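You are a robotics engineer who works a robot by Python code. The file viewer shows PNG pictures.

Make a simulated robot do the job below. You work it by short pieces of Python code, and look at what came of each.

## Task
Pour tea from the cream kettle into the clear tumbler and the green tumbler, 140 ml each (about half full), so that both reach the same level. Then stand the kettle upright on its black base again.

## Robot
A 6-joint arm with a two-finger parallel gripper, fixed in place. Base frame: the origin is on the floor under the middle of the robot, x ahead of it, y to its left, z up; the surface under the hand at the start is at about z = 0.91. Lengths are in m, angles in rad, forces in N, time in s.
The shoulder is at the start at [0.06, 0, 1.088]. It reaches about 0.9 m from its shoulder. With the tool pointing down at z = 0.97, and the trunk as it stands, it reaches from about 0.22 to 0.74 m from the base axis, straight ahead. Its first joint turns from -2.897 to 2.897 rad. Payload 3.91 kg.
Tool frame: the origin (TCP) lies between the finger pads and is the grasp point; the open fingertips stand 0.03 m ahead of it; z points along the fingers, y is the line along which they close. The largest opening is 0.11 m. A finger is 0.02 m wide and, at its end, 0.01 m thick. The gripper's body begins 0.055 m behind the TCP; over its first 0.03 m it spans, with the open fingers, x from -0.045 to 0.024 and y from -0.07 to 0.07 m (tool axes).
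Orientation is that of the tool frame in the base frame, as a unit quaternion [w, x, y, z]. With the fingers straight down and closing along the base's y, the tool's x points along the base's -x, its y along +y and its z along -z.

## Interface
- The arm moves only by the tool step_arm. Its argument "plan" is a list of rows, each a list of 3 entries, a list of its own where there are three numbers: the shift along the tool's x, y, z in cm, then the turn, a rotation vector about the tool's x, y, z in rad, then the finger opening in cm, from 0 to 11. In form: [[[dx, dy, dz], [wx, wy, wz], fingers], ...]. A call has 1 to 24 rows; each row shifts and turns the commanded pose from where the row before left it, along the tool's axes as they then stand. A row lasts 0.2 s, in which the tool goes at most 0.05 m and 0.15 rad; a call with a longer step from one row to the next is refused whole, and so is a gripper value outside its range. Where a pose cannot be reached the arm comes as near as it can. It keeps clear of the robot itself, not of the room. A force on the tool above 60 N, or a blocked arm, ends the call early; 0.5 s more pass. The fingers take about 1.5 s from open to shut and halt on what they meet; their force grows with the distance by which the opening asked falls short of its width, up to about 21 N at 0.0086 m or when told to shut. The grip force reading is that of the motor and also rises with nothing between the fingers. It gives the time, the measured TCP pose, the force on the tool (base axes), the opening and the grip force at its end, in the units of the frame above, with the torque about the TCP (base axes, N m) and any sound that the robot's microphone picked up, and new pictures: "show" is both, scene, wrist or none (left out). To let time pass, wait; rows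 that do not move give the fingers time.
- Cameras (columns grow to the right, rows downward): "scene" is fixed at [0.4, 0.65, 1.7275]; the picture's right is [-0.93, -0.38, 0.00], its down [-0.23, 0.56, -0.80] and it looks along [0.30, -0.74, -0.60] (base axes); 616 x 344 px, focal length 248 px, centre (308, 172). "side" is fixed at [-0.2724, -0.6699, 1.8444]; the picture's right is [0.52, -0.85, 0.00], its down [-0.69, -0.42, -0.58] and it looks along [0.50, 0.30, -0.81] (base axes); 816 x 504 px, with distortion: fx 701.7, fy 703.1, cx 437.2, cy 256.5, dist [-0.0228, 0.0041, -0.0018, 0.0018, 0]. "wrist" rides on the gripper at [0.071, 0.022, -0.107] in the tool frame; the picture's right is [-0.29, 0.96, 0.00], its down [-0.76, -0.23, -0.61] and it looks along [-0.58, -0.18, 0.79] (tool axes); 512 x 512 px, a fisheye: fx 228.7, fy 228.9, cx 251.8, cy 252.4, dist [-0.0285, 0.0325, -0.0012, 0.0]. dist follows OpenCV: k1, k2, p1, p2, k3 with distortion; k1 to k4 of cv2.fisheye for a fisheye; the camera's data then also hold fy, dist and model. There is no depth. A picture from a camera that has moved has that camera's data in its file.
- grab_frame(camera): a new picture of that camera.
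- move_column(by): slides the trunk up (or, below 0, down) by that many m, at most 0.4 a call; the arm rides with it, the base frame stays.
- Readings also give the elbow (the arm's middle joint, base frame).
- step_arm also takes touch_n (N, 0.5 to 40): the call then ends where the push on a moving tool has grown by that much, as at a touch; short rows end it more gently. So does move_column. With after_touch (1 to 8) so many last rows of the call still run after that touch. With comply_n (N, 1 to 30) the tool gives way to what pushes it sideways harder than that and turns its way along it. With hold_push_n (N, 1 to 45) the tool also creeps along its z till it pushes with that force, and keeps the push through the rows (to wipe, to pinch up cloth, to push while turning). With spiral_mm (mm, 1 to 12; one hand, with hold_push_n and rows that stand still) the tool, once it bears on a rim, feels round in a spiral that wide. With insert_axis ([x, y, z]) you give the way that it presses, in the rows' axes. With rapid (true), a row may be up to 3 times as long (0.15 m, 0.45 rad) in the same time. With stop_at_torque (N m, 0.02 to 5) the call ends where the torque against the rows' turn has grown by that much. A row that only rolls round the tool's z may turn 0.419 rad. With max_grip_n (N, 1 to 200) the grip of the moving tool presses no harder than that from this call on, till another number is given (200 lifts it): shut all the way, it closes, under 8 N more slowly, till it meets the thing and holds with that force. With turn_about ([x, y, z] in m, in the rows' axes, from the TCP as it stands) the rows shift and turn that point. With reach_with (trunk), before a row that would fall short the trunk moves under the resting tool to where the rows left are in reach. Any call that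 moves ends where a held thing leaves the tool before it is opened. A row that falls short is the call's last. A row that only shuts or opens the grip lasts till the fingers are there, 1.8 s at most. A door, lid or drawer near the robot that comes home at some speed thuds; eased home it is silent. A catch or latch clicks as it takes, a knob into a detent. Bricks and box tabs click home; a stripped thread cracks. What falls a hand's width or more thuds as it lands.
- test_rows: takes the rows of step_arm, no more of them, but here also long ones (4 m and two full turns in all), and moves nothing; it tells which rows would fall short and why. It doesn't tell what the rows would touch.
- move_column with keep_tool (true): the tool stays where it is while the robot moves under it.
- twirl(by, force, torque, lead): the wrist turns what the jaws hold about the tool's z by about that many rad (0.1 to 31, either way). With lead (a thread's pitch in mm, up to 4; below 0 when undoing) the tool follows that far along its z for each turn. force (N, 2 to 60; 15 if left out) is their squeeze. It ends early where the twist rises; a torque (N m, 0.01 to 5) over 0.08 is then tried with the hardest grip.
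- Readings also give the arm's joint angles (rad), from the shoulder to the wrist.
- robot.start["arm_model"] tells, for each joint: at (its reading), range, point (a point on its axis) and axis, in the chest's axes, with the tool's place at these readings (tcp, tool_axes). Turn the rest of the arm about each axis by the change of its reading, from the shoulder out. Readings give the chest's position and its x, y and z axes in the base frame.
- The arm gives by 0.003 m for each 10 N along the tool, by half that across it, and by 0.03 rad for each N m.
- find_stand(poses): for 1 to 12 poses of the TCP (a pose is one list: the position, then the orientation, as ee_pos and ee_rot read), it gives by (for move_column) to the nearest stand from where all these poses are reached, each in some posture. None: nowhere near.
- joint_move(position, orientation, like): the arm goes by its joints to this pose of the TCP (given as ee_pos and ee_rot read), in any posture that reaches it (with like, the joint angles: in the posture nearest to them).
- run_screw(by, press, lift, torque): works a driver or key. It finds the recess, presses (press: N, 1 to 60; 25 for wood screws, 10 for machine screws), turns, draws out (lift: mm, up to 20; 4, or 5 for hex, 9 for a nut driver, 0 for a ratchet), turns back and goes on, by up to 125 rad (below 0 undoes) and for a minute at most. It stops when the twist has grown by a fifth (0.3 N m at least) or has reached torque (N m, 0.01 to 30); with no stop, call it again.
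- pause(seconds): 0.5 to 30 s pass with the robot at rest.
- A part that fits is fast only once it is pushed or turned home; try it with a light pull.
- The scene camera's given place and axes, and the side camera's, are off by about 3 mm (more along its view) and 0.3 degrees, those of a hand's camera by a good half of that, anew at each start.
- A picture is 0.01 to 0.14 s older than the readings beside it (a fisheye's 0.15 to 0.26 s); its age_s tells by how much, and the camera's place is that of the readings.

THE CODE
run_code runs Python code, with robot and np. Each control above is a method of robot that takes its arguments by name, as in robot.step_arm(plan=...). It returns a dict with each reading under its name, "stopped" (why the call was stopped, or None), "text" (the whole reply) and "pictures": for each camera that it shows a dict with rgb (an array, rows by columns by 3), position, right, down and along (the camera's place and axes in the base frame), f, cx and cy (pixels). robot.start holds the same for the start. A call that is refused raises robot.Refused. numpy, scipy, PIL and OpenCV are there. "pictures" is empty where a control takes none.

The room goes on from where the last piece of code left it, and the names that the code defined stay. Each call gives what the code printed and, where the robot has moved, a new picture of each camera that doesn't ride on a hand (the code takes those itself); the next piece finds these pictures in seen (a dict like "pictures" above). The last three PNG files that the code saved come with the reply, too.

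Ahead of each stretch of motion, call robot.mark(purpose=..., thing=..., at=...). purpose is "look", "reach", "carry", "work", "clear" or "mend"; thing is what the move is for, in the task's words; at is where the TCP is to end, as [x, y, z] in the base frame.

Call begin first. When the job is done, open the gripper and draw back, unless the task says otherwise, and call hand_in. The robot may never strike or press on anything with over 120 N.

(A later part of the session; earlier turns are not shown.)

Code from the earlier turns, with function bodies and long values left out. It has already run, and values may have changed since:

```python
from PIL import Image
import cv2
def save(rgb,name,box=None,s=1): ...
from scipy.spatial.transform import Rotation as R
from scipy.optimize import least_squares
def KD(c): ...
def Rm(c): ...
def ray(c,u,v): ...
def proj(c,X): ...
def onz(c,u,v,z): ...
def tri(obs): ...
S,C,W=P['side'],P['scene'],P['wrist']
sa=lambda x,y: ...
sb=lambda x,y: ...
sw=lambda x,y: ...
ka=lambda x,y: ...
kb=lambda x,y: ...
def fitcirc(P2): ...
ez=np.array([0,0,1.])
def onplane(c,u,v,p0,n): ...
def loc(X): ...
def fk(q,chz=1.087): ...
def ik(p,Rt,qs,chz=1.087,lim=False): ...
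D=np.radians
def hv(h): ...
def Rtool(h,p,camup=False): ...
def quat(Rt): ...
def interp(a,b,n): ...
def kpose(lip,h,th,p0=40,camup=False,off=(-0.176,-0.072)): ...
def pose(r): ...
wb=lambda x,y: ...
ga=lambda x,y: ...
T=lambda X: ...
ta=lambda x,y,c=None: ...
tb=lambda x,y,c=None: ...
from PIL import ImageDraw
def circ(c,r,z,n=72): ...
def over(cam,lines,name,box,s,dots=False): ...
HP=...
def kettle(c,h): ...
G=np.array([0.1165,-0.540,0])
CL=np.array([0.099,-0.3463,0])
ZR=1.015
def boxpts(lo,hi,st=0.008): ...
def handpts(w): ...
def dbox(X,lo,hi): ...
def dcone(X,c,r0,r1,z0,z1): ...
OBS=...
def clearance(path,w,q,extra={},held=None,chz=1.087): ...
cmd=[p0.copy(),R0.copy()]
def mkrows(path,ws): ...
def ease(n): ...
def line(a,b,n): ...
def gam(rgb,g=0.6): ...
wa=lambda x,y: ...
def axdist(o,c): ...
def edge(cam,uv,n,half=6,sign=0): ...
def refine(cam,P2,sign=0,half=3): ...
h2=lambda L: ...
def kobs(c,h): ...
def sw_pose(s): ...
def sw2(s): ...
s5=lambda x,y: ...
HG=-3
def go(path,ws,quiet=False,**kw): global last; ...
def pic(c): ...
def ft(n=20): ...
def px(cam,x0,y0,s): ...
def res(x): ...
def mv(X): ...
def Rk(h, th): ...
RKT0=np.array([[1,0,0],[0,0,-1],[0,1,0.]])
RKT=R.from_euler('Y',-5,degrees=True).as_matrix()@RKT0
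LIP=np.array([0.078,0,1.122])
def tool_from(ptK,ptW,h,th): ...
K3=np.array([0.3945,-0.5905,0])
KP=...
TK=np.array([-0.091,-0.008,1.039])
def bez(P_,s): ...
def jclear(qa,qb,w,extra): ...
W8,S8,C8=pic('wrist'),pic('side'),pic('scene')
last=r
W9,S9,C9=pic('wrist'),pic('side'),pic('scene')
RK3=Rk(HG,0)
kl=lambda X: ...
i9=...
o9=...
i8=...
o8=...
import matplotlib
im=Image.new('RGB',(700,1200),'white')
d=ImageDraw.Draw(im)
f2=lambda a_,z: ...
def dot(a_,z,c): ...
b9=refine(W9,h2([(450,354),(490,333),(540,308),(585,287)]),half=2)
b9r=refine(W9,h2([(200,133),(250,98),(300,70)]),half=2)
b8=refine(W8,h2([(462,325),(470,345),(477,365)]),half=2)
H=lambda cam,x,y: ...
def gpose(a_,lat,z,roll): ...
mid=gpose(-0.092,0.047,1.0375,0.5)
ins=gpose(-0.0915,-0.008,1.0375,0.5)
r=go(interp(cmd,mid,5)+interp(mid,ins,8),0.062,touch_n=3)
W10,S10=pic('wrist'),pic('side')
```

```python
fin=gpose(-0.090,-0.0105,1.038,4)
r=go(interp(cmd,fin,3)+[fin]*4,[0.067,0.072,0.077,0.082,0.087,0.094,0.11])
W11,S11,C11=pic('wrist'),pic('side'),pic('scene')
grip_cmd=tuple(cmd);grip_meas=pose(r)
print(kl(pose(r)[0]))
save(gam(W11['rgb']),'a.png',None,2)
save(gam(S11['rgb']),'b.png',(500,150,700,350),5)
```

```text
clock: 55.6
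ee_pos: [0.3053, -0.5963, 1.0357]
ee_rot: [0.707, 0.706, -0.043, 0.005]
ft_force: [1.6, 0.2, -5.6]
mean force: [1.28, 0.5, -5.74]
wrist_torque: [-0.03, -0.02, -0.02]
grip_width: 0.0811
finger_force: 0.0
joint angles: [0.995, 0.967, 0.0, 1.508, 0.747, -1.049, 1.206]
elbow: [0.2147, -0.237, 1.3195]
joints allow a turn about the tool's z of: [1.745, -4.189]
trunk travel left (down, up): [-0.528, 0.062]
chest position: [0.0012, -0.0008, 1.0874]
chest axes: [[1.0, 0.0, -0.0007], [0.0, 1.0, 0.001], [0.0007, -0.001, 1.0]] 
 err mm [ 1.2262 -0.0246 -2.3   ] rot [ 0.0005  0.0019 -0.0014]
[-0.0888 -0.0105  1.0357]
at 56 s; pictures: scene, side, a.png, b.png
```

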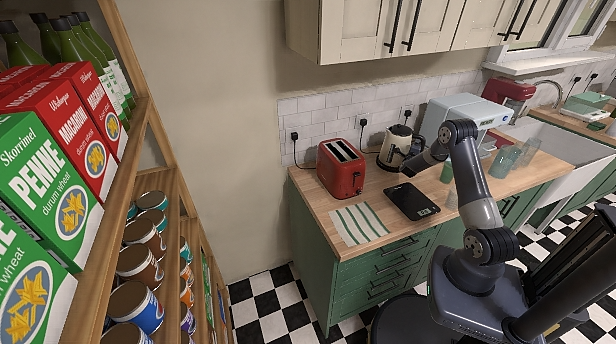

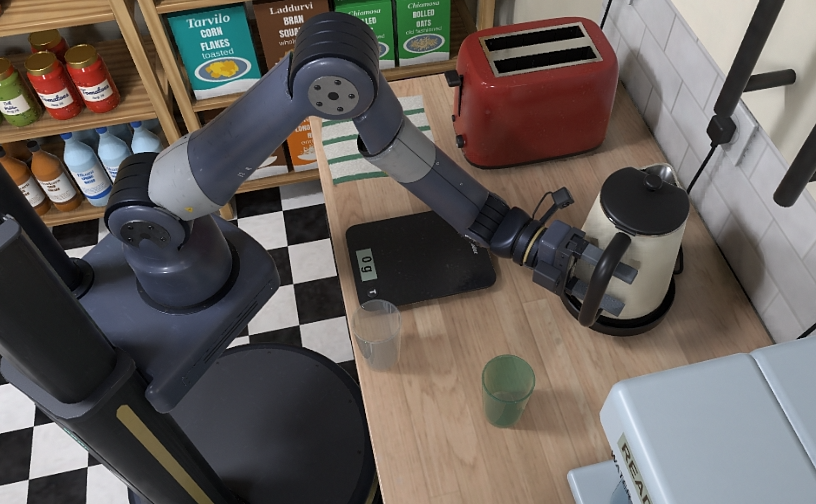

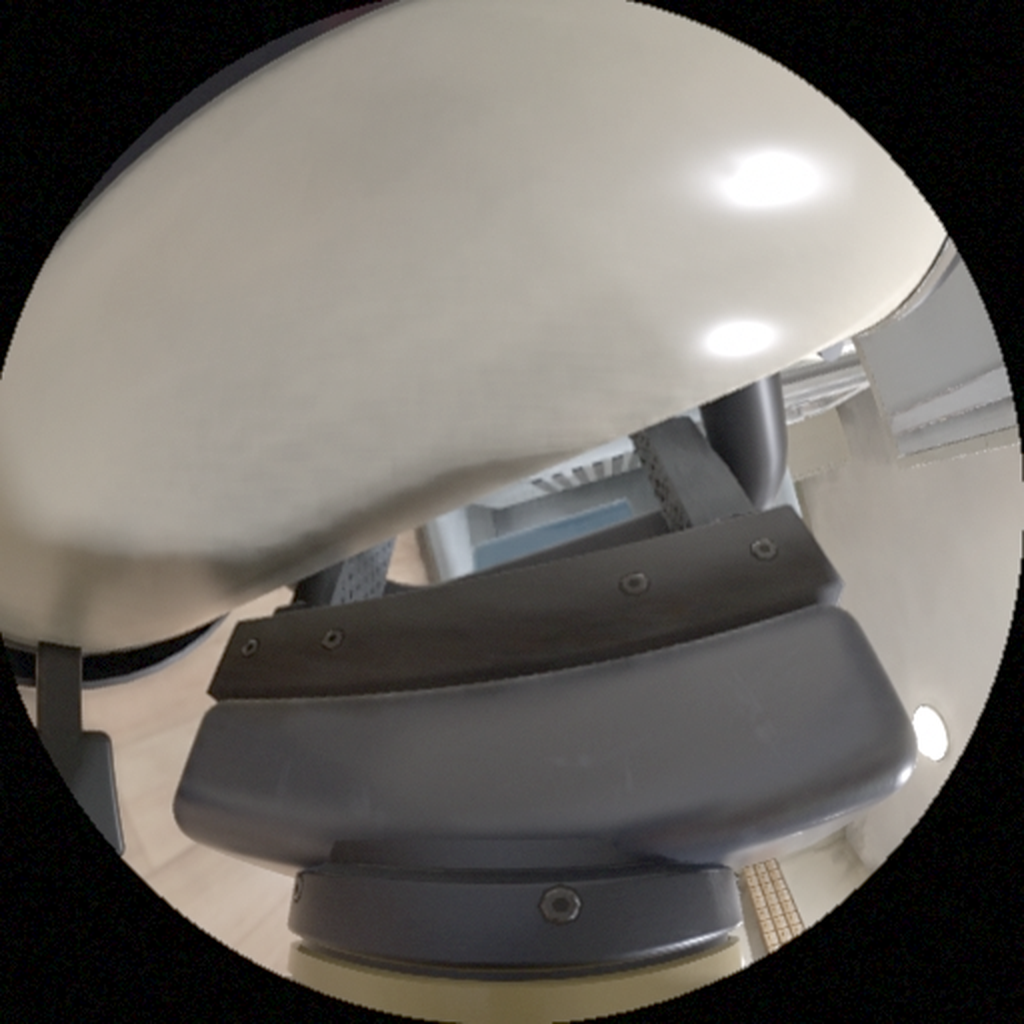

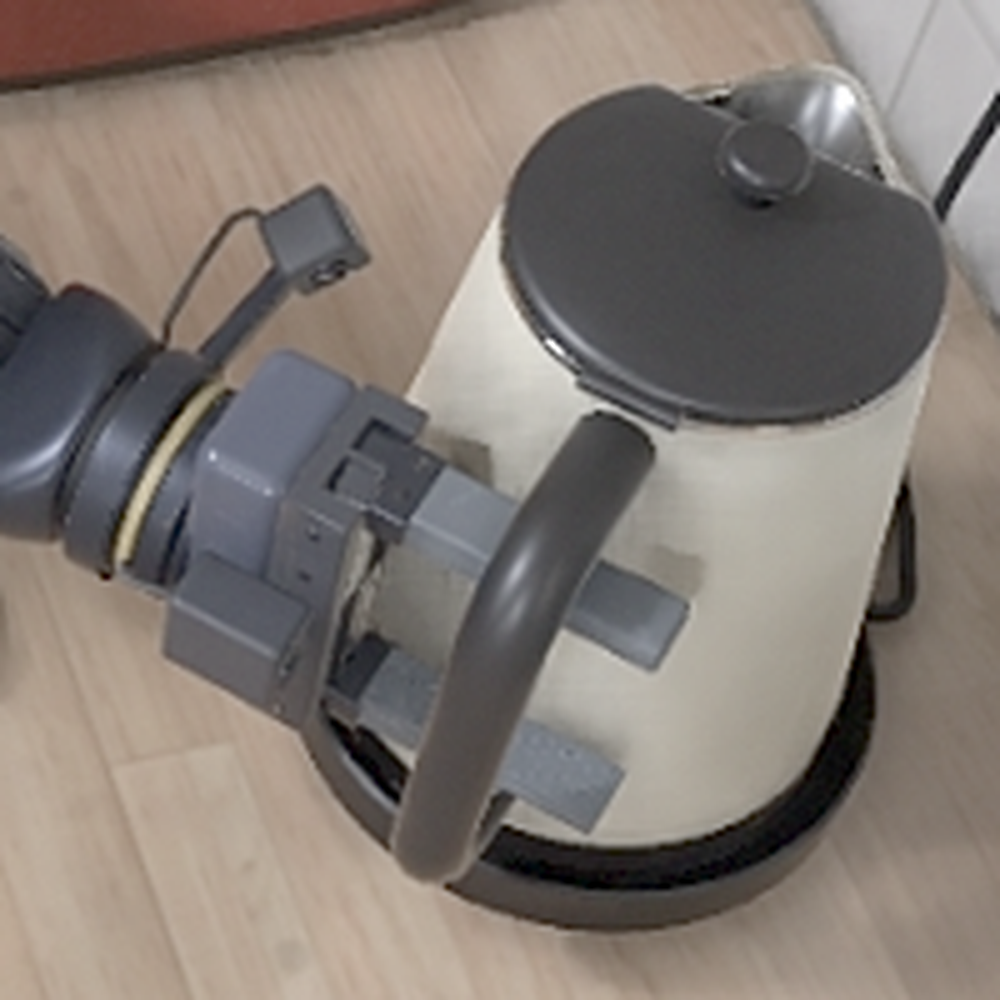

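```python
robot.mark(purpose='carry',thing='cream kettle',at=[float(x) for x in cmd[0]+0.03*ez])
r=go([(grip_cmd[0]+ez*z,grip_cmd[1]) for z in [.002,.004,.007,.010,.014,.019,.024,.028,.03]],0.11)
W12,S12,C12=pic('wrist'),pic('side'),pic('scene')
r=robot.pause(seconds=2.0);print(r['text']);last=r
W13,S13,C13=pic('wrist'),pic('side'),pic('scene')
save(np.hstack([gam(W12['rgb']),gam(W13['rgb'])]),'a.png',None,1.6)
save(gam(S13['rgb']),'b.png',(500,140,710,350),5)
save(gam(C13['rgb']),'c.png',(370,105,480,180),10)
```

```text
clock: 57.9
ee_pos: [0.3042, -0.5971, 1.0657]
ee_rot: [0.709, 0.705, -0.03, -0.006]
ft_force: [-0.4, -0.1, -15.1]
wrist_torque: [-0.09, 1.05, -0.01]
grip_width: 0.0815
finger_force: 0.0
joint angles: [0.995, 0.899, 0.0, 1.52, 0.768, -1.011, 1.127]
elbow: [0.2063, -0.2245, 1.3364]
joints allow a turn about the tool's z of: [1.745, -4.014]
trunk travel left (down, up): [-0.528, 0.062]
chest position: [0.0017, -0.0016, 1.0878]
chest axes: [[1.0, 0.0, -0.0009], [0.0, 1.0, 0.0016], [0.0009, -0.0016, 1.0]] 
 err mm [ 0.1262 -0.8246 -2.3   ] rot [-0.0029  0.0359  0.0013]
clock: 59.9
ee_pos: [0.3044, -0.5975, 1.0648]
ee_rot: [0.709, 0.705, -0.03, -0.006]
ft_force: [0.3, -0.3, -14.8]
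mean force: [0.06, 0.44, -14.62]
wrist_torque: [-0.08, 1.1, -0.02]
grip_width: 0.0815
finger_force: 0.1
joint angles: [0.993, 0.899, 0.0, 1.522, 0.768, -1.012, 1.129]
elbow: [0.2063, -0.2245, 1.3364]
trunk travel left (down, up): [-0.528, 0.062]
chest position: [0.0017, -0.0015, 1.0878]
chest axes: [[1.0, 0.0, -0.0009], [0.0, 1.0, 0.0015], [0.0009, -0.0015, 1.0]]
at 60 s; pictures: scene, side, a.png, b.png, c.png
```

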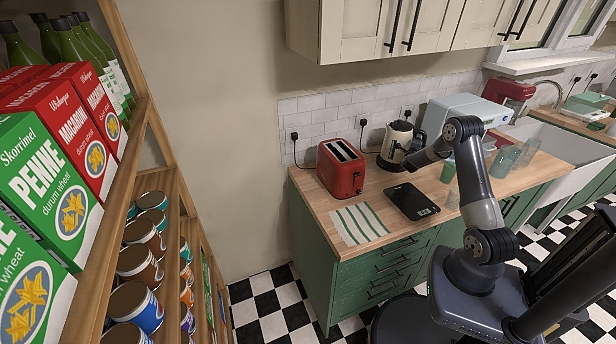

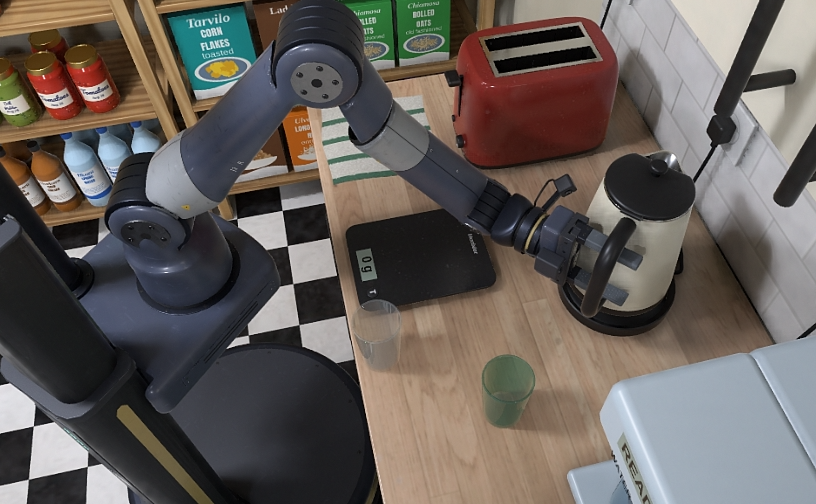

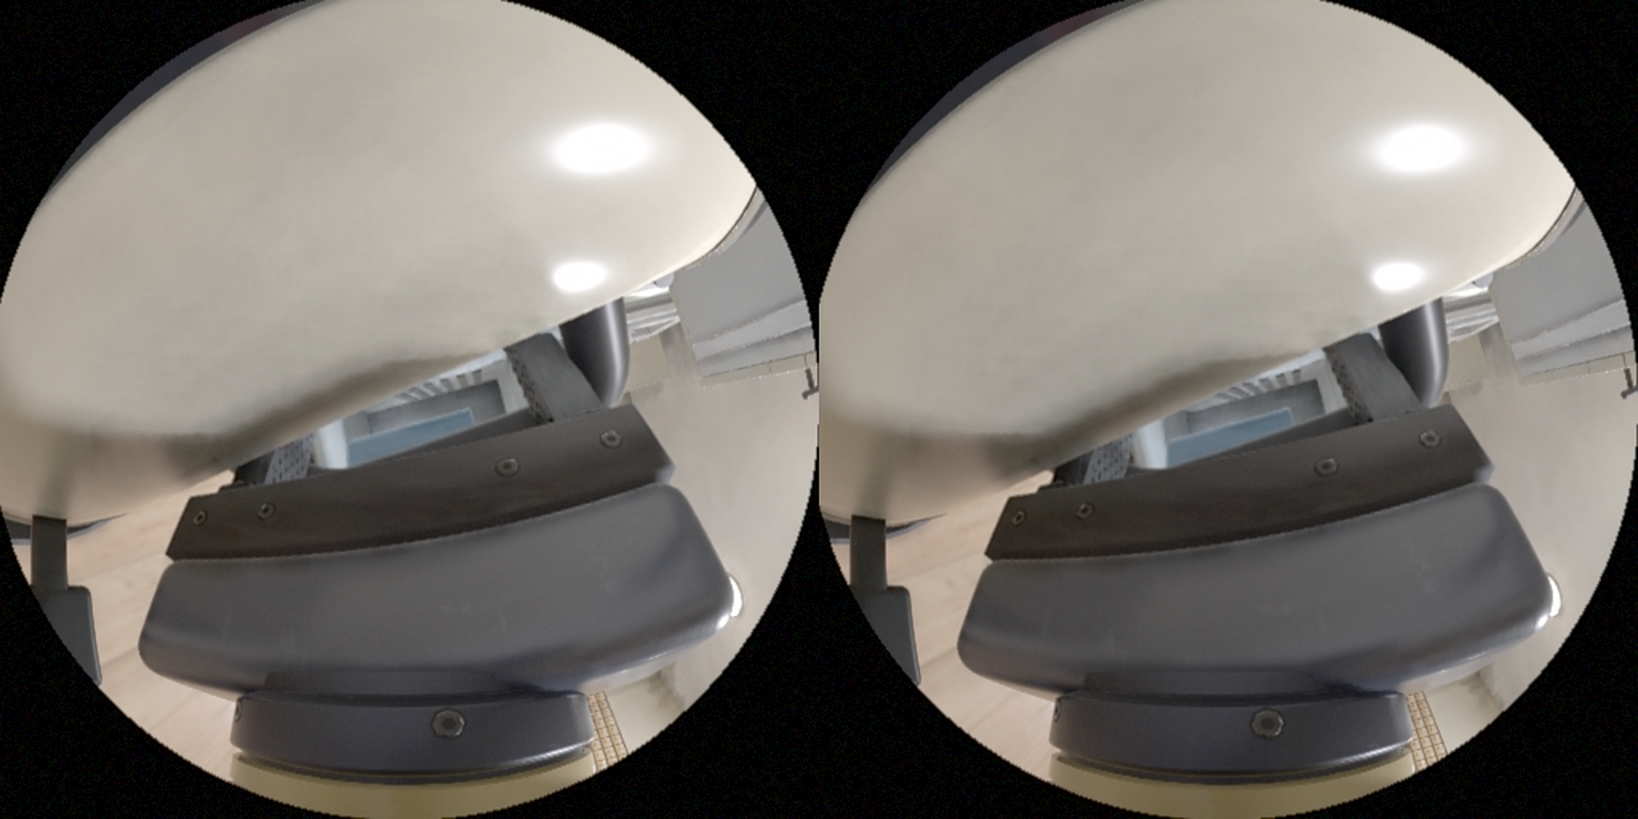

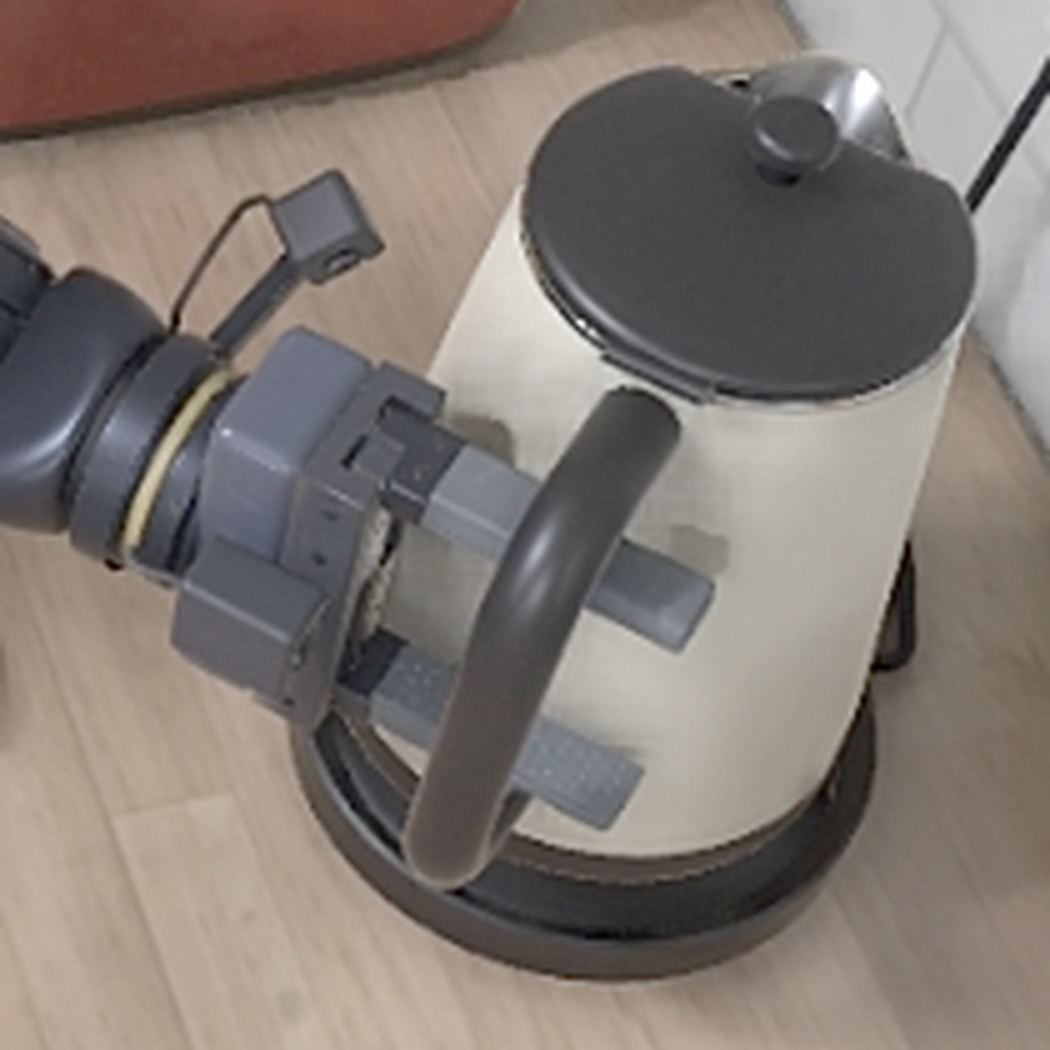

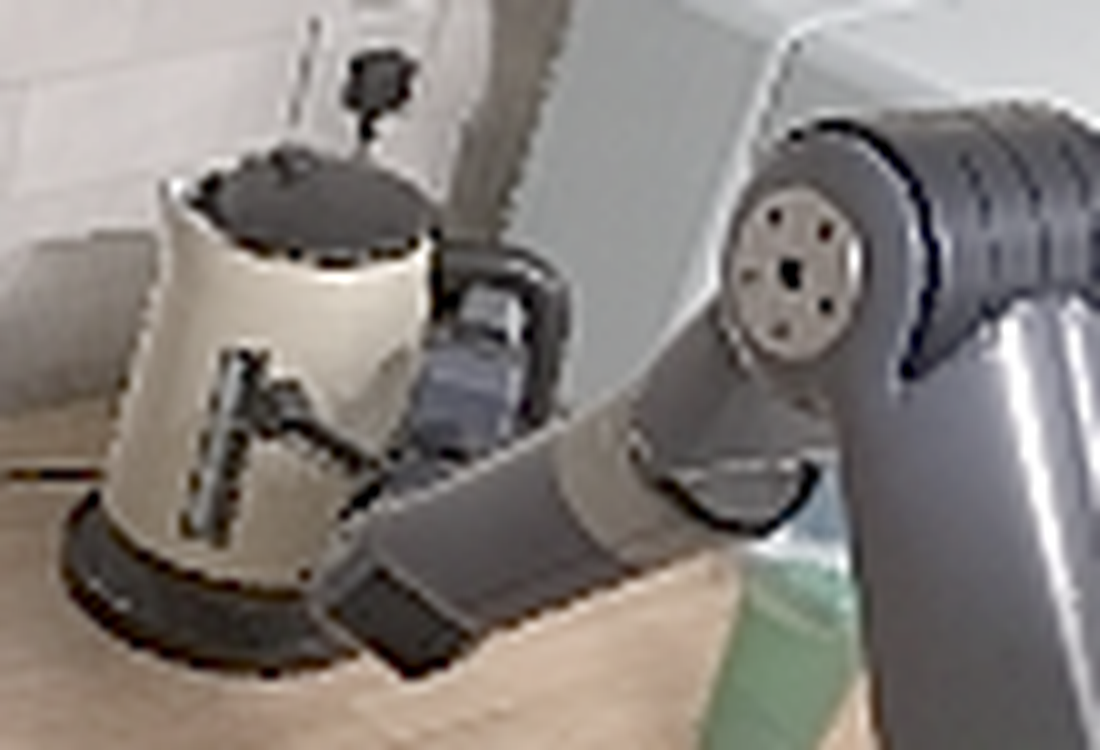

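```python
s10=px(S10,500,150,5);s13=px(S13,500,140,5);w10=px(W10,0,0,2);w13=px(W13,0,0,1.6)
F=[(onz(*s10(769,148),1.15),s13(796,128)),(onz(*s10(580,375),1.127),s13(603,357)),(onz(*s10(678,420),1.127),s13(707,402)),(onz(*s10(845,66),1.122),s13(865,66)),(onz(*s10(662,80),1.127),s13(680,68)),(onz(*s10(432,877),.968),s13(448,888)),
   (onz(*w10(63,600),.965),w13(67,520)),(onz(*w10(84,693),.957),w13(90,591))]
X0=np.array([f[0] for f in F]);piv=grip_meas[0]
def res(x):
    X=R.from_rotvec(x[:3]).apply(X0-piv)+piv+x[3:]
    return np.r_[np.concatenate([proj(f[1][0],Xi)[0]-f[1][1:] for f,Xi in zip(F,X)]),(x[5]-.029)*500]
s=least_squares(res,np.zeros(6));print(np.degrees(s.x[:3]),s.x[3:],s.fun.round(1))
pm,Rmm=pose(last);Rs=R.from_rotvec(s.x[:3]).as_matrix()
RKw=Rs@RK3;oK=Rs@(K3-piv)+piv+s.x[3:]
TK=RKw.T@(pm-oK);RKT=RKw.T@Rmm;print('TK',TK,R.from_matrix(RKT@RKT0.T).as_rotvec(degrees=True))
held=(KP-TK)@RKT
g=np.mgrid[-.08:.08:.0015,-.08:.08:.0015,.9385:1.122:.0015].reshape(3,-1).T
g=g[np.hypot(g[:,0],g[:,1])<np.interp(g[:,2],[.938,1.122],[.0775,.058])];print('cap',len(g)*.0015**3*1e6)
def Vk(th,a_): 
    up=np.array([-np.sin(D(th)),0,np.cos(D(th))]);return ((g-[a_,0,1.122])@up<0).sum()*.0015**3*1e6
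for a_ in (.058,.068,.077):print(a_,[(t,int(Vk(t,a_))) for t in range(55,95,5)])
def render(T_,h,th,cam,box,sc):
    ps=tool_from(LIP,T_+(ZR+.022)*ez-0.012*hv(h),h,th)
    im=Image.fromarray(cam['rgb']).crop(box);im=im.resize((im.width*sc,im.height*sc),Image.LANCZOS);d=ImageDraw.Draw(im)
    f=lambda X:((proj(cam,X)-box[:2]+.5)*sc).astype(np.float32)
    X=held@ps[1].T+ps[0]
    hull=cv2.convexHull(f(X[:-6]))[:,0];d.polygon([tuple(x) for x in hull],fill=(230,220,190))
    for x in f(X[-6:-4]):d.ellipse((x[0]-8,x[1]-8,x[0]+8,x[1]+8),fill=0)
    d.line([tuple(x) for x in f(circ(T_,.0295,.975))],fill='red')
    q=np.array(last['joint angles'])
    for x in interp(cmd,ps,10):q=ik(*x,q)[0]
    J=fk(q)[2];d.line([tuple(x) for x in f(np.array([J[1],J[3],J[5],ps[0]]))],fill='blue',width=4);d.text((5,5),f'{h} {th}',fill='yellow')
    return np.array(im)
rows_=[np.hstack([render(CL,h,80,S9,(280,250,480,450),2) for h in (10,0,-10,-20)]),np.hstack([render(G,h,80,S9,(410,300,610,500),2) for h in (-10,-20,-30,-40)])]
Image.fromarray(np.vstack(rows_)).save('a.png')
```

```text
[0.973  2.5549 0.7234] [-0.0021  0.0005  0.0277] [-0.1  0.6  0.8 -0.2  0.2 -0.1 -0.6 -1.2 -0.   0.2 -1.9 -0.4  0.3  0.4 -0.1 -0.9 -0.6]
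TK [-0.0876 -0.0121  1.0371] [-1.1252 -4.5519 -0.6322]
cap 2679.004125
0.058 [(55, 1558), (60, 1301), (65, 1050), (70, 815), (75, 599), (80, 405), (85, 237), (90, 108)]
0.068 [(55, 1356), (60, 1091), (65, 842), (70, 616), (75, 416), (80, 244), (85, 106), (90, 18)]
0.077 [(55, 1181), (60, 915), (65, 673), (70, 461), (75, 281), (80, 136), (85, 37), (90, 0)]
at 60 s; pictures: a.png
```

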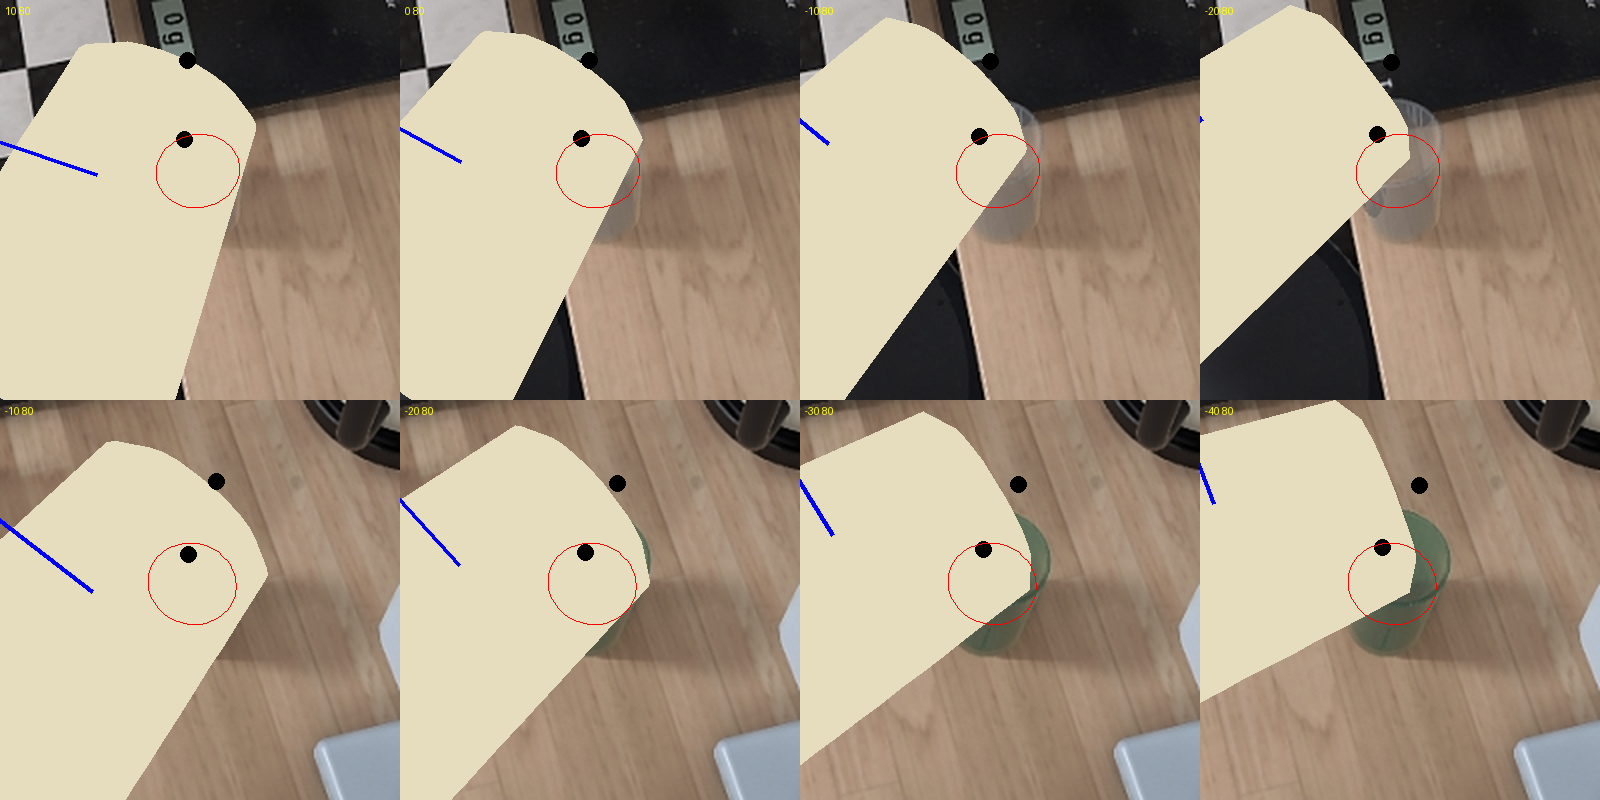

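```python
def kstate(r):
    pm,Rmm=pose(r);Rr=Rmm@RKT.T;e=R.from_matrix(Rr).as_euler('ZXY',degrees=True)
    return pm+Rr@(LIP-TK),e  # lip, (heading, side lean, tilt)
def Rk3(h,ro,th): return R.from_euler('ZXY',[h,ro,th],degrees=True).as_matrix()
def ppose(T_,h,th,dz,back=0.012): return tool_from(LIP,T_+(ZR+dz+0.003)*ez-back*hv(h),h,th)
HC=-17
e0=R.from_matrix(cmd[1]@RKT.T).as_euler('ZXY',degrees=True);print(e0,kstate(last))
end=ppose(CL,HC,50,0.065)
a=cmd[0].copy()
path=[(bez([a,a+[0,0.005,0.15],[0.17,-0.47,1.22],[-0.03,-0.38,1.2],end[0]],s),Rk3(bez([e0[0],e0[0],0,-8,HC],s),e0[1]*(1-s),bez([e0[2],e0[2],0,20,50],s))) for s in ease(24)]
q=clearance(path,0.082,last['joint angles'],held=held)
print(max(np.linalg.norm(x[0]) for x in mkrows(path,.11)),max(np.linalg.norm(x[1]) for x in mkrows(path,.11)))
print(robot.test_rows(plan=mkrows(path,0.11))['text'])
more=[ppose(CL,HC,th,dz) for th,dz in ((58,.04),(65,.025),(72,.02),(80,.02),(86,.02),(92,.02))]
print(robot.test_rows(plan=mkrows(path[1::2]+more,0.11))['text'])
for x in more: q=clearance([x],0.082,q,held=held);print(fk(q)[2][5],fk(q)[2][3])
```

```text
[-2.3344  1.1054  0.5457] (array([ 0.474 , -0.5933,  1.1422]), array([-2.2959,  0.8541,  2.5972]))
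ik ok False max dq 1.13 q [ 2.41  0.9   0.    1.78 -1.68 -2.42  0.62] {('palm', 'green'): -0.014, ('palm', 'clear'): 0.02, ('palm', 'counter'): -0.036, ('cam', 'clear'): 0.021, ('cam', 'counter'): 0.02, ('wrist', 'green'): -0.021, ('wrist', 'clear'): 0.021, ('wrist', 'counter'): -0.088, ('fore', 'green'): -0.018, ('fore', 'clear'): 0.013, ('fore', 'scale'): 0.007, ('fore', 'counter'): -0.085, ('kettle', 'clear'): 0.039, ('kettle', 'wall'): 0.04, ('kettle', 'counter'): 0.036}
3.6243121854056253 1.5530940744537836
would fall short: row 1, 2, 3, 4, 5, 6, 7, 8, 9, 10, 11, 12, 13, 14, 15, 16, 17, 18, 19, 20, 21, 22, 23, 24 (row 1: joint 5 at its end (1 is at the shoulder); short by 0.002 m and 0.367 rad; the last pose is in reach with the trunk moved by -0.4 m; with reach_with the robot looks for a place from which the rows are in reach)
would fall short: row 1, 2, 3, 4, 5, 6, 7, 8, 9, 10, 11, 12, 13, 14, 15 (row 1: joint 5 at its end (1 is at the shoulder); short by 0.005 m and 0.367 rad; another posture of the arm reaches the last pose; with reach_with the robot looks for a place from which the rows are in reach)
ik ok True max dq 1.35 q [ 2.14  0.04  0.    2.56 -0.33 -1.07  0.8 ] {('kettle', 'clear'): 0.034, ('kettle', 'counter'): 0.039}
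[-0.0108 -0.1111  1.1492] [0.0694 0.014  1.452 ]
ik ok True max dq 0.17 q [ 2.05  0.    0.    2.56 -0.23 -1.02  0.64] {('kettle', 'clear'): 0.023}
[ 0.001  -0.1147  1.1533] [0.0737 0.0256 1.4512]
ik ok True max dq 0.18 q [ 1.94 -0.08  0.    2.55 -0.11 -0.92  0.46] {('kettle', 'clear'): 0.023}
[ 0.0149 -0.1189  1.1657] [0.0809 0.0536 1.4478]
ik ok True max dq 0.27 q [ 1.79 -0.17  0.    2.52  0.09 -0.8   0.19] {('kettle', 'clear'): 0.023}
[ 0.0332 -0.1245  1.1832] [0.0796 0.0877 1.4411]
ik ok True max dq 0.25 q [ 1.66 -0.21  0.    2.49  0.27 -0.75 -0.06] {('kettle', 'clear'): 0.023}
[ 0.0483 -0.1291  1.1945] [0.0702 0.1042 1.4371]
ik ok True max dq 0.26 q [ 1.54 -0.23  0.    2.46  0.47 -0.73 -0.32] {('kettle', 'clear'): 0.023}
[ 0.0645 -0.1341  1.2041] [0.057  0.1118 1.4348]
at 62 s; pictures: scene, side
```

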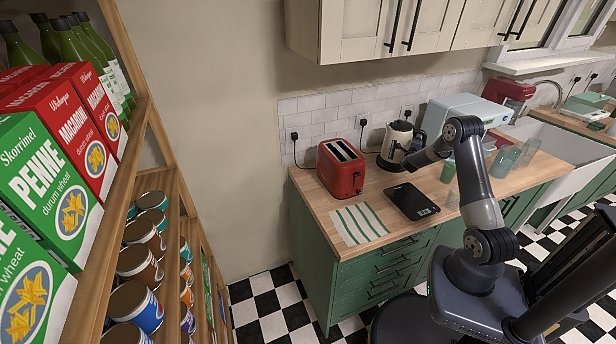

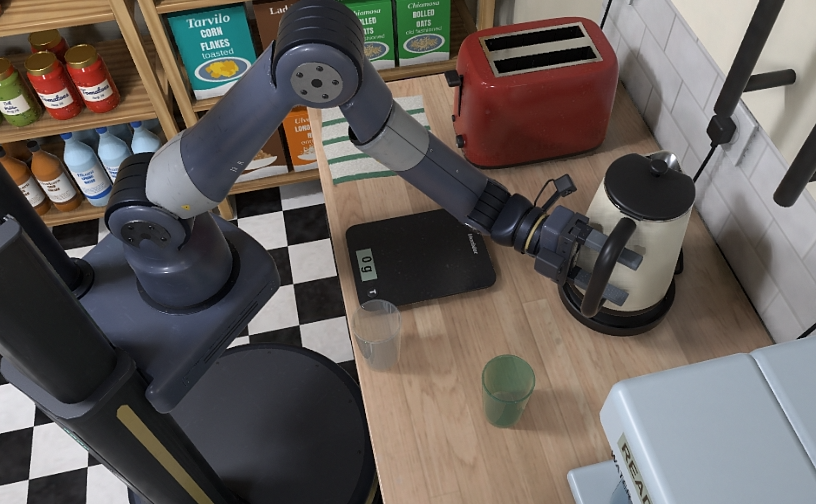

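```python
path=[(bez([a,a+[0,0.005,0.15],[0.17,-0.47,1.24],[-0.03,-0.38,1.22],end[0]],s),Rk3(bez([e0[0],e0[0],0,-8,HC],s),e0[1]*(1-s),bez([e0[2],e0[2],0,20,50],s))@RKT) for s in ease(24)]
q=clearance(path,0.082,last['joint angles'],held=held)
print(max(np.linalg.norm(x[0]) for x in mkrows(path,.11)),max(np.linalg.norm(x[1]) for x in mkrows(path,.11)))
print(robot.test_rows(plan=mkrows(path,0.11))['text'])
print(robot.test_rows(plan=mkrows(path[1::2]+more,0.11))['text'])
W14=pic('wrist');print(np.abs(W14['rgb'].astype(int)-W13['rgb']).mean())
save(np.hstack([gam(W13['rgb']),gam(W14['rgb'])]),'a.png',None,1.6)
```

```text
ik ok True max dq 0.14 q [ 2.22  0.04  0.    2.55 -0.41 -1.08  0.99] {('kettle', 'clear'): -0.002}
3.6229229283760516 0.07820137334958502
would fall short: row 23, 24 (row 23: the arm would meet the robot's body; short by 0.011 m and 0.052 rad; the last pose is in reach with the trunk moved by -0.05 m; with reach_with the robot looks for a place from which the rows are in reach)
would fall short: row 12, 13, 14, 15, 16, 17, 18 (row 12: the arm would meet the robot's body; short by 0.02 m and 0.087 rad; another posture of the arm reaches the last pose; with reach_with the robot looks for a place from which the rows are in reach)
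6.372243245442708
at 64 s; pictures: scene, side, a.png
```

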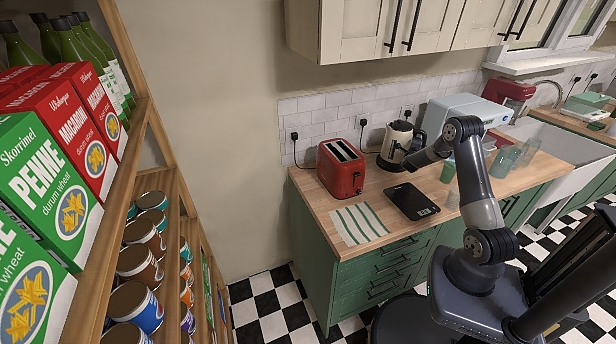

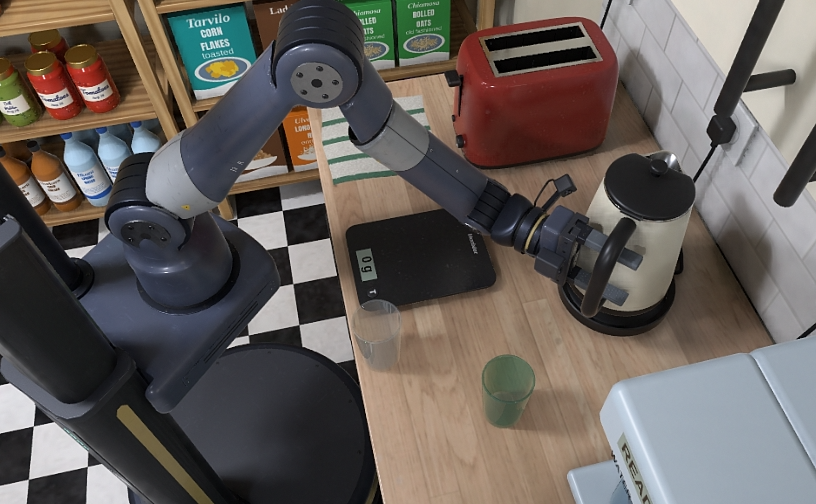

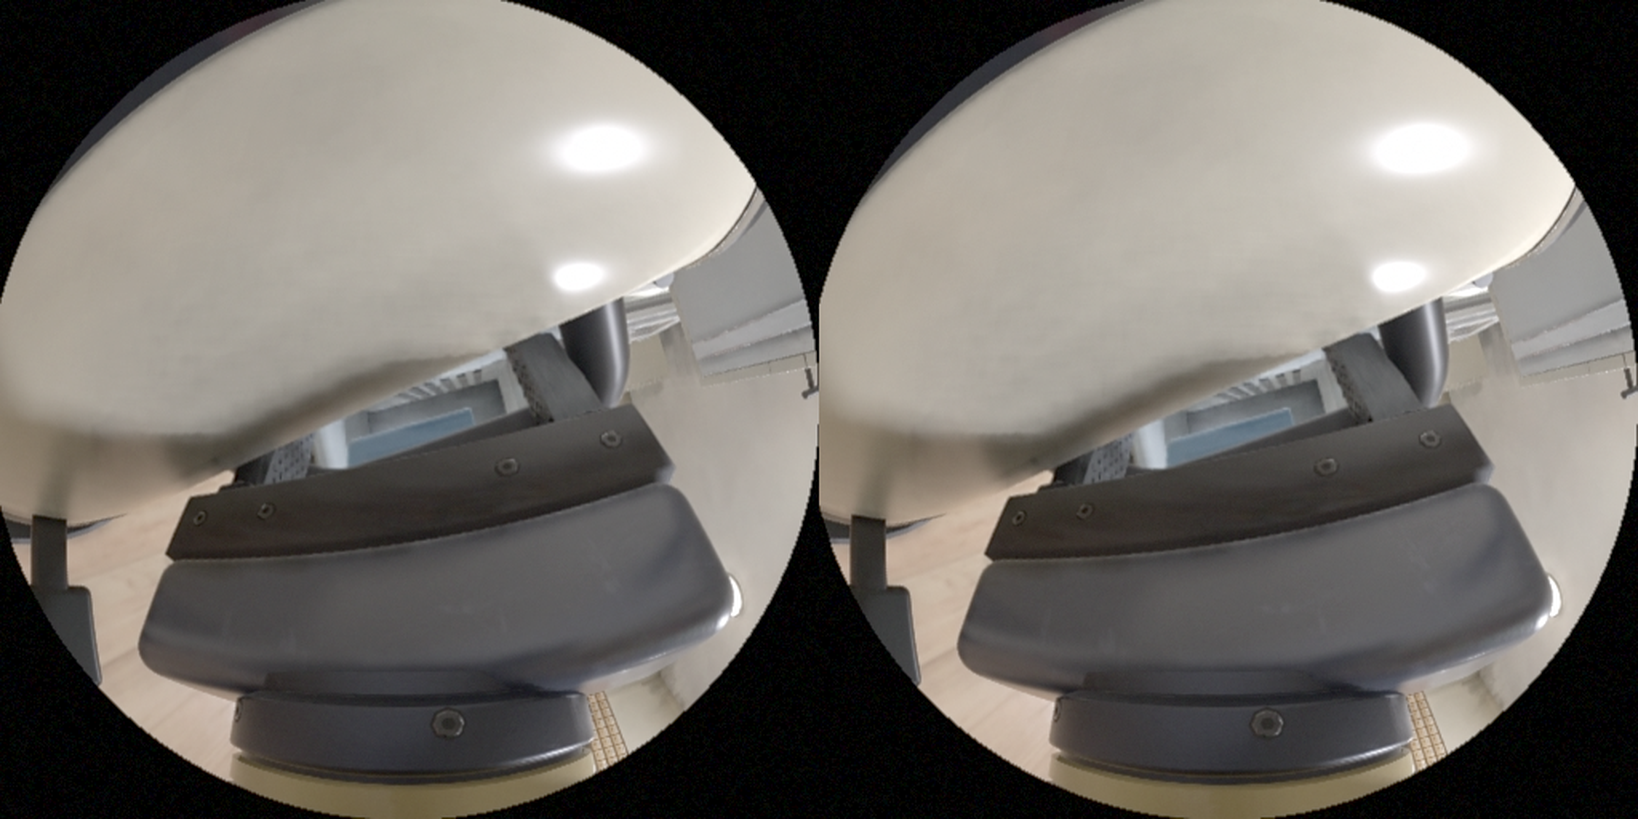

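```python
fl=lambda ps:[float(x) for x in list(ps[0])+quat(ps[1])]
prof=((50,.075),(58,.04),(65,.025),(72,.02),(80,.02),(86,.02))
for h in (0,-5,-10,-14,-17,-20,-25):
    print(h,robot.find_stand(poses=[fl(ppose(CL,h,*p)) for p in prof])['text'])
for h in (-35,-40,-45):
    print('g',h,robot.find_stand(poses=[fl(ppose(G,h,*p)) for p in prof])['text'])
print([loc(onz(S,x/2,y/2,.92)) for x,y in [(558,560),(520,480),(330,825),(300,800)]],loc(onz(S,350,336,.912)))
```

```text
0 by: -0.1
-5 by: -0.1
-10 by: -0.1
-14 by: -0.1
-17 by: -0.2
-20 by: -0.2
-25 by: -0.2
g -35 by: 0.0
g -40 by: 0.0
g -45 by: 0.0
[array([ 0.1314, -0.5152,  0.92  ]), array([ 0.2181, -0.5372,  0.92  ]), array([-0.0547, -0.6962,  0.92  ]), array([-0.0305, -0.7167,  0.92  ])] [ 0.0101 -0.4224  0.912 ]
at 66 s; pictures: scene, side
```

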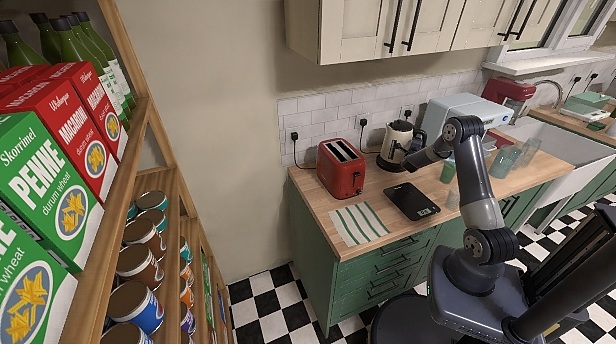

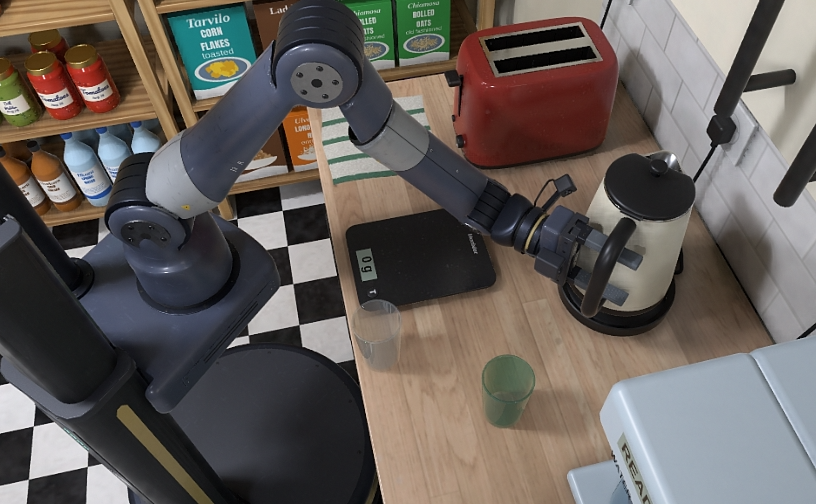

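```python
HC=-13
end=ppose(CL,HC,46,0.08+0.11)
path=[(bez([a,a+[0,0.005,0.16],[0.17,-0.47,1.26],[-0.02,-0.37,1.27],end[0]],s),Rk3(bez([e0[0],e0[0],0,-8,HC],s),e0[1]*(1-s),bez([e0[2],e0[2],0,20,46],s))@RKT) for s in ease(24)]
q=clearance(path,0.082,last['joint angles'],held=held)
print(end[0],max(np.linalg.norm(x[0]) for x in mkrows(path,.11)),max(np.linalg.norm(x[1]) for x in mkrows(path,.11)))
print(robot.test_rows(plan=mkrows(path,0.11))['text'])
prof=((46,.08),(52,.06),(58,.04),(65,.025),(72,.02),(80,.02),(86,.02))
more=[ppose(CL,HC,th,dz+.11) for th,dz in prof]
print(robot.test_rows(plan=mkrows(path[1::2]+more,0.11))['text'])
for th,dz in prof: q=clearance([ppose(CL,HC,th,dz)],0.082,q,held=held,chz=.977)
for th,dz in prof: q=clearance([ppose(G,-42,th,dz)],0.082,q,held=held,chz=.977)
```

```text
ik ok True max dq 0.25 q [ 2.3  -0.32  0.    2.29 -0.92 -0.65  1.67] {}
[-0.087  -0.3158  1.2682] 3.669025504587202 0.07012076691148067
every row is in reach
every row is in reach
ik ok True max dq 0.0 q [ 2.3  -0.32  0.    2.29 -0.92 -0.65  1.67] {}
ik ok True max dq 0.14 q [ 2.26 -0.33  0.    2.3  -0.88 -0.62  1.53] {}
ik ok True max dq 0.16 q [ 2.2  -0.33  0.    2.32 -0.81 -0.59  1.36] {('kettle', 'clear'): 0.034, ('kettle', 'counter'): 0.039}
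ik ok True max dq 0.18 q [ 2.12 -0.36  0.    2.32 -0.73 -0.52  1.18] {('kettle', 'clear'): 0.023}
ik ok True max dq 0.19 q [ 2.03 -0.4   0.    2.29 -0.64 -0.41  0.99] {('kettle', 'clear'): 0.023}
ik ok True max dq 0.35 q [ 1.89 -0.44  0.    2.26 -0.4  -0.28  0.64] {('kettle', 'clear'): 0.023}
ik ok True max dq 0.52 q [ 1.77 -0.46  0.    2.23  0.03 -0.21  0.12] {('kettle', 'clear'): 0.023}
ik ok True max dq 1.14 q [ 1.41  0.07  0.    2.01  1.18 -1.   -0.09] {('kettle', 'clear'): 0.029}
ik ok True max dq 0.1 q [ 1.39  0.08  0.    2.    1.18 -1.01 -0.2 ] {('kettle', 'clear'): 0.03}
ik ok True max dq 0.1 q [ 1.37  0.11  0.    1.98  1.19 -1.03 -0.3 ] {('kettle', 'green'): 0.034, ('kettle', 'clear'): 0.031, ('kettle', 'counter'): 0.039}
ik ok True max dq 0.15 q [ 1.35  0.13  0.    1.95  1.22 -1.04 -0.45] {('kettle', 'green'): 0.023, ('kettle', 'clear'): 0.033}
ik ok True max dq 0.18 q [ 1.32  0.14  0.    1.89  1.26 -1.05 -0.63] {('kettle', 'green'): 0.023, ('kettle', 'clear'): 0.038}
ik ok True max dq 0.22 q [ 1.29  0.15  0.    1.82  1.31 -1.05 -0.84] {('kettle', 'green'): 0.023}
ik ok True max dq 0.16 q [ 1.26  0.17  0.    1.76  1.35 -1.07 -1.  ] {('kettle', 'green'): 0.023}
at 68 s; pictures: scene, side
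```

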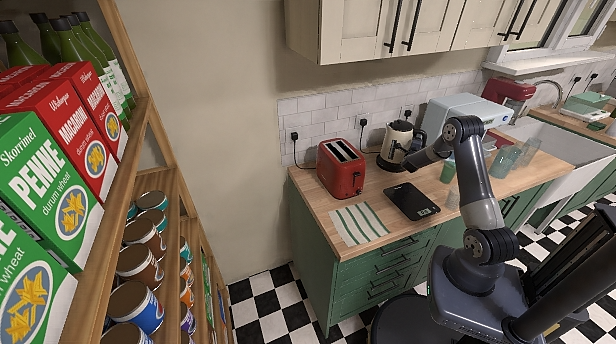

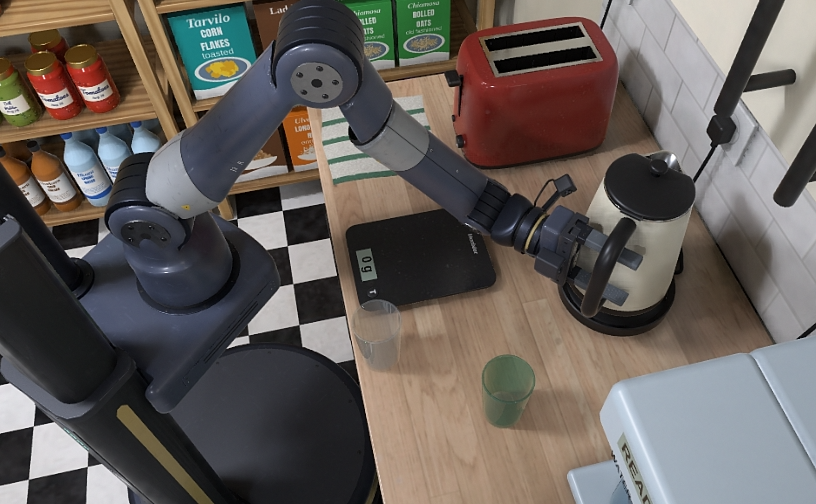

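```python
for h in (-13,-16):
  for dc in (.06,.075,.09):
    print(h,dc,robot.test_rows(plan=mkrows(path[1::3]+[ppose(CL,h,th,dz+dc-.005,.018) for th,dz in prof],0.11))['text'][:130])
```

```text
-13 0.06 every row is in reach
-13 0.075 every row is in reach
-13 0.09 every row is in reach
-16 0.06 every row is in reach
-16 0.075 every row is in reach
-16 0.09 every row is in reach
at 70 s; pictures: scene, side
```

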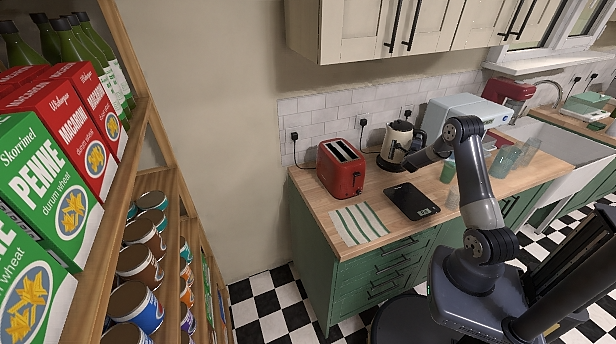

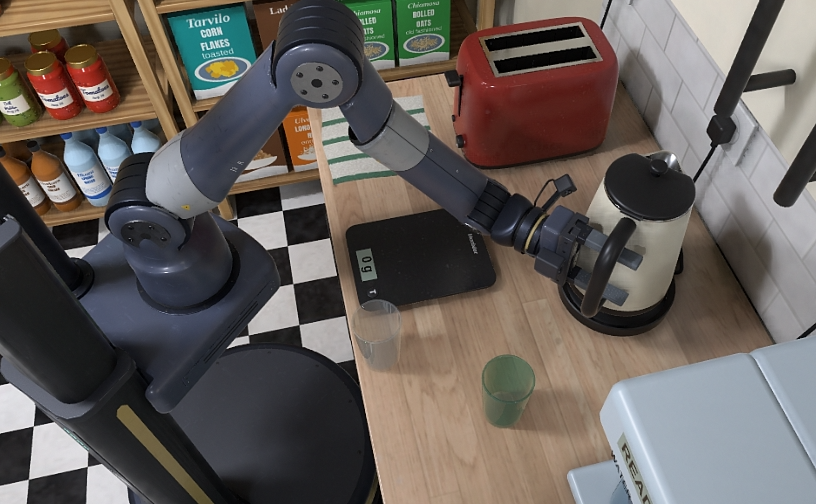

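```python
HC=-17
end=ppose(CL,HC,46,0.085+0.08)
path=[(bez([a,a+[0,0.005,0.16],[0.17,-0.47,1.26],[-0.03,-0.38,1.26],end[0]],s),Rk3(bez([e0[0],e0[0],0,-8,HC],s),e0[1]*(1-s),bez([e0[2],e0[2],0,20,46],s))@RKT) for s in ease(24)]
q=clearance(path,0.082,last['joint angles'],held=held)
t=robot.test_rows(plan=mkrows(path[1::2]+[ppose(CL,HC,th,dz+.07,.018) for th,dz in prof],0.11))['text'];print(t)
dmin=min(min(OBS[o](held@x[1].T+x[0]).min() for o in OBS if o!='counter') for x in path);print(dmin)
if t.startswith('every') and dmin>0.025:
    robot.mark(purpose='carry',thing='cream kettle to the clear tumbler',at=[float(x) for x in end[0]-0.08*ez])
    r=go(path,0.11);print(kstate(r))
    W14=pic('wrist')
    save(np.hstack([gam(W13['rgb']),gam(W14['rgb'])]),'a.png',None,1.6)
```

```text
ik ok True max dq 0.19 q [ 2.25 -0.33  0.    2.39 -0.7  -0.63  1.45] {}
every row is in reach
0.05398764284310871
clock: 77.2
ee_pos: [-0.0851, -0.3016, 1.2425]
ee_rot: [0.624, 0.681, 0.155, -0.351]
ft_force: [-0.1, -0.3, -14.7]
wrist_torque: [0.01, 0.37, -0.03]
grip_width: 0.0816
finger_force: 0.0
joint angles: [2.262, -0.328, 0.0, 2.393, -0.71, -0.648, 1.445]
elbow: [0.1538, 0.1136, 1.4226]
joints allow a turn about the tool's z of: [1.571, -4.363]
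trunk travel left (down, up): [-0.528, 0.062]
chest position: [-0.0007, 0.0013, 1.0882]
chest axes: [[1.0, 0.0, 0.0003], [0.0, 1.0, 0.0], [-0.0003, 0.0, 1.0]] 
 err mm [-0.7101  1.2882 -0.6638] rot [0.0008 0.013  0.0022]
(array([ 0.0861, -0.3411,  1.1801]), array([-16.872 ,  -0.1745,  46.7276]))
at 77 s; pictures: scene, side, a.png
```

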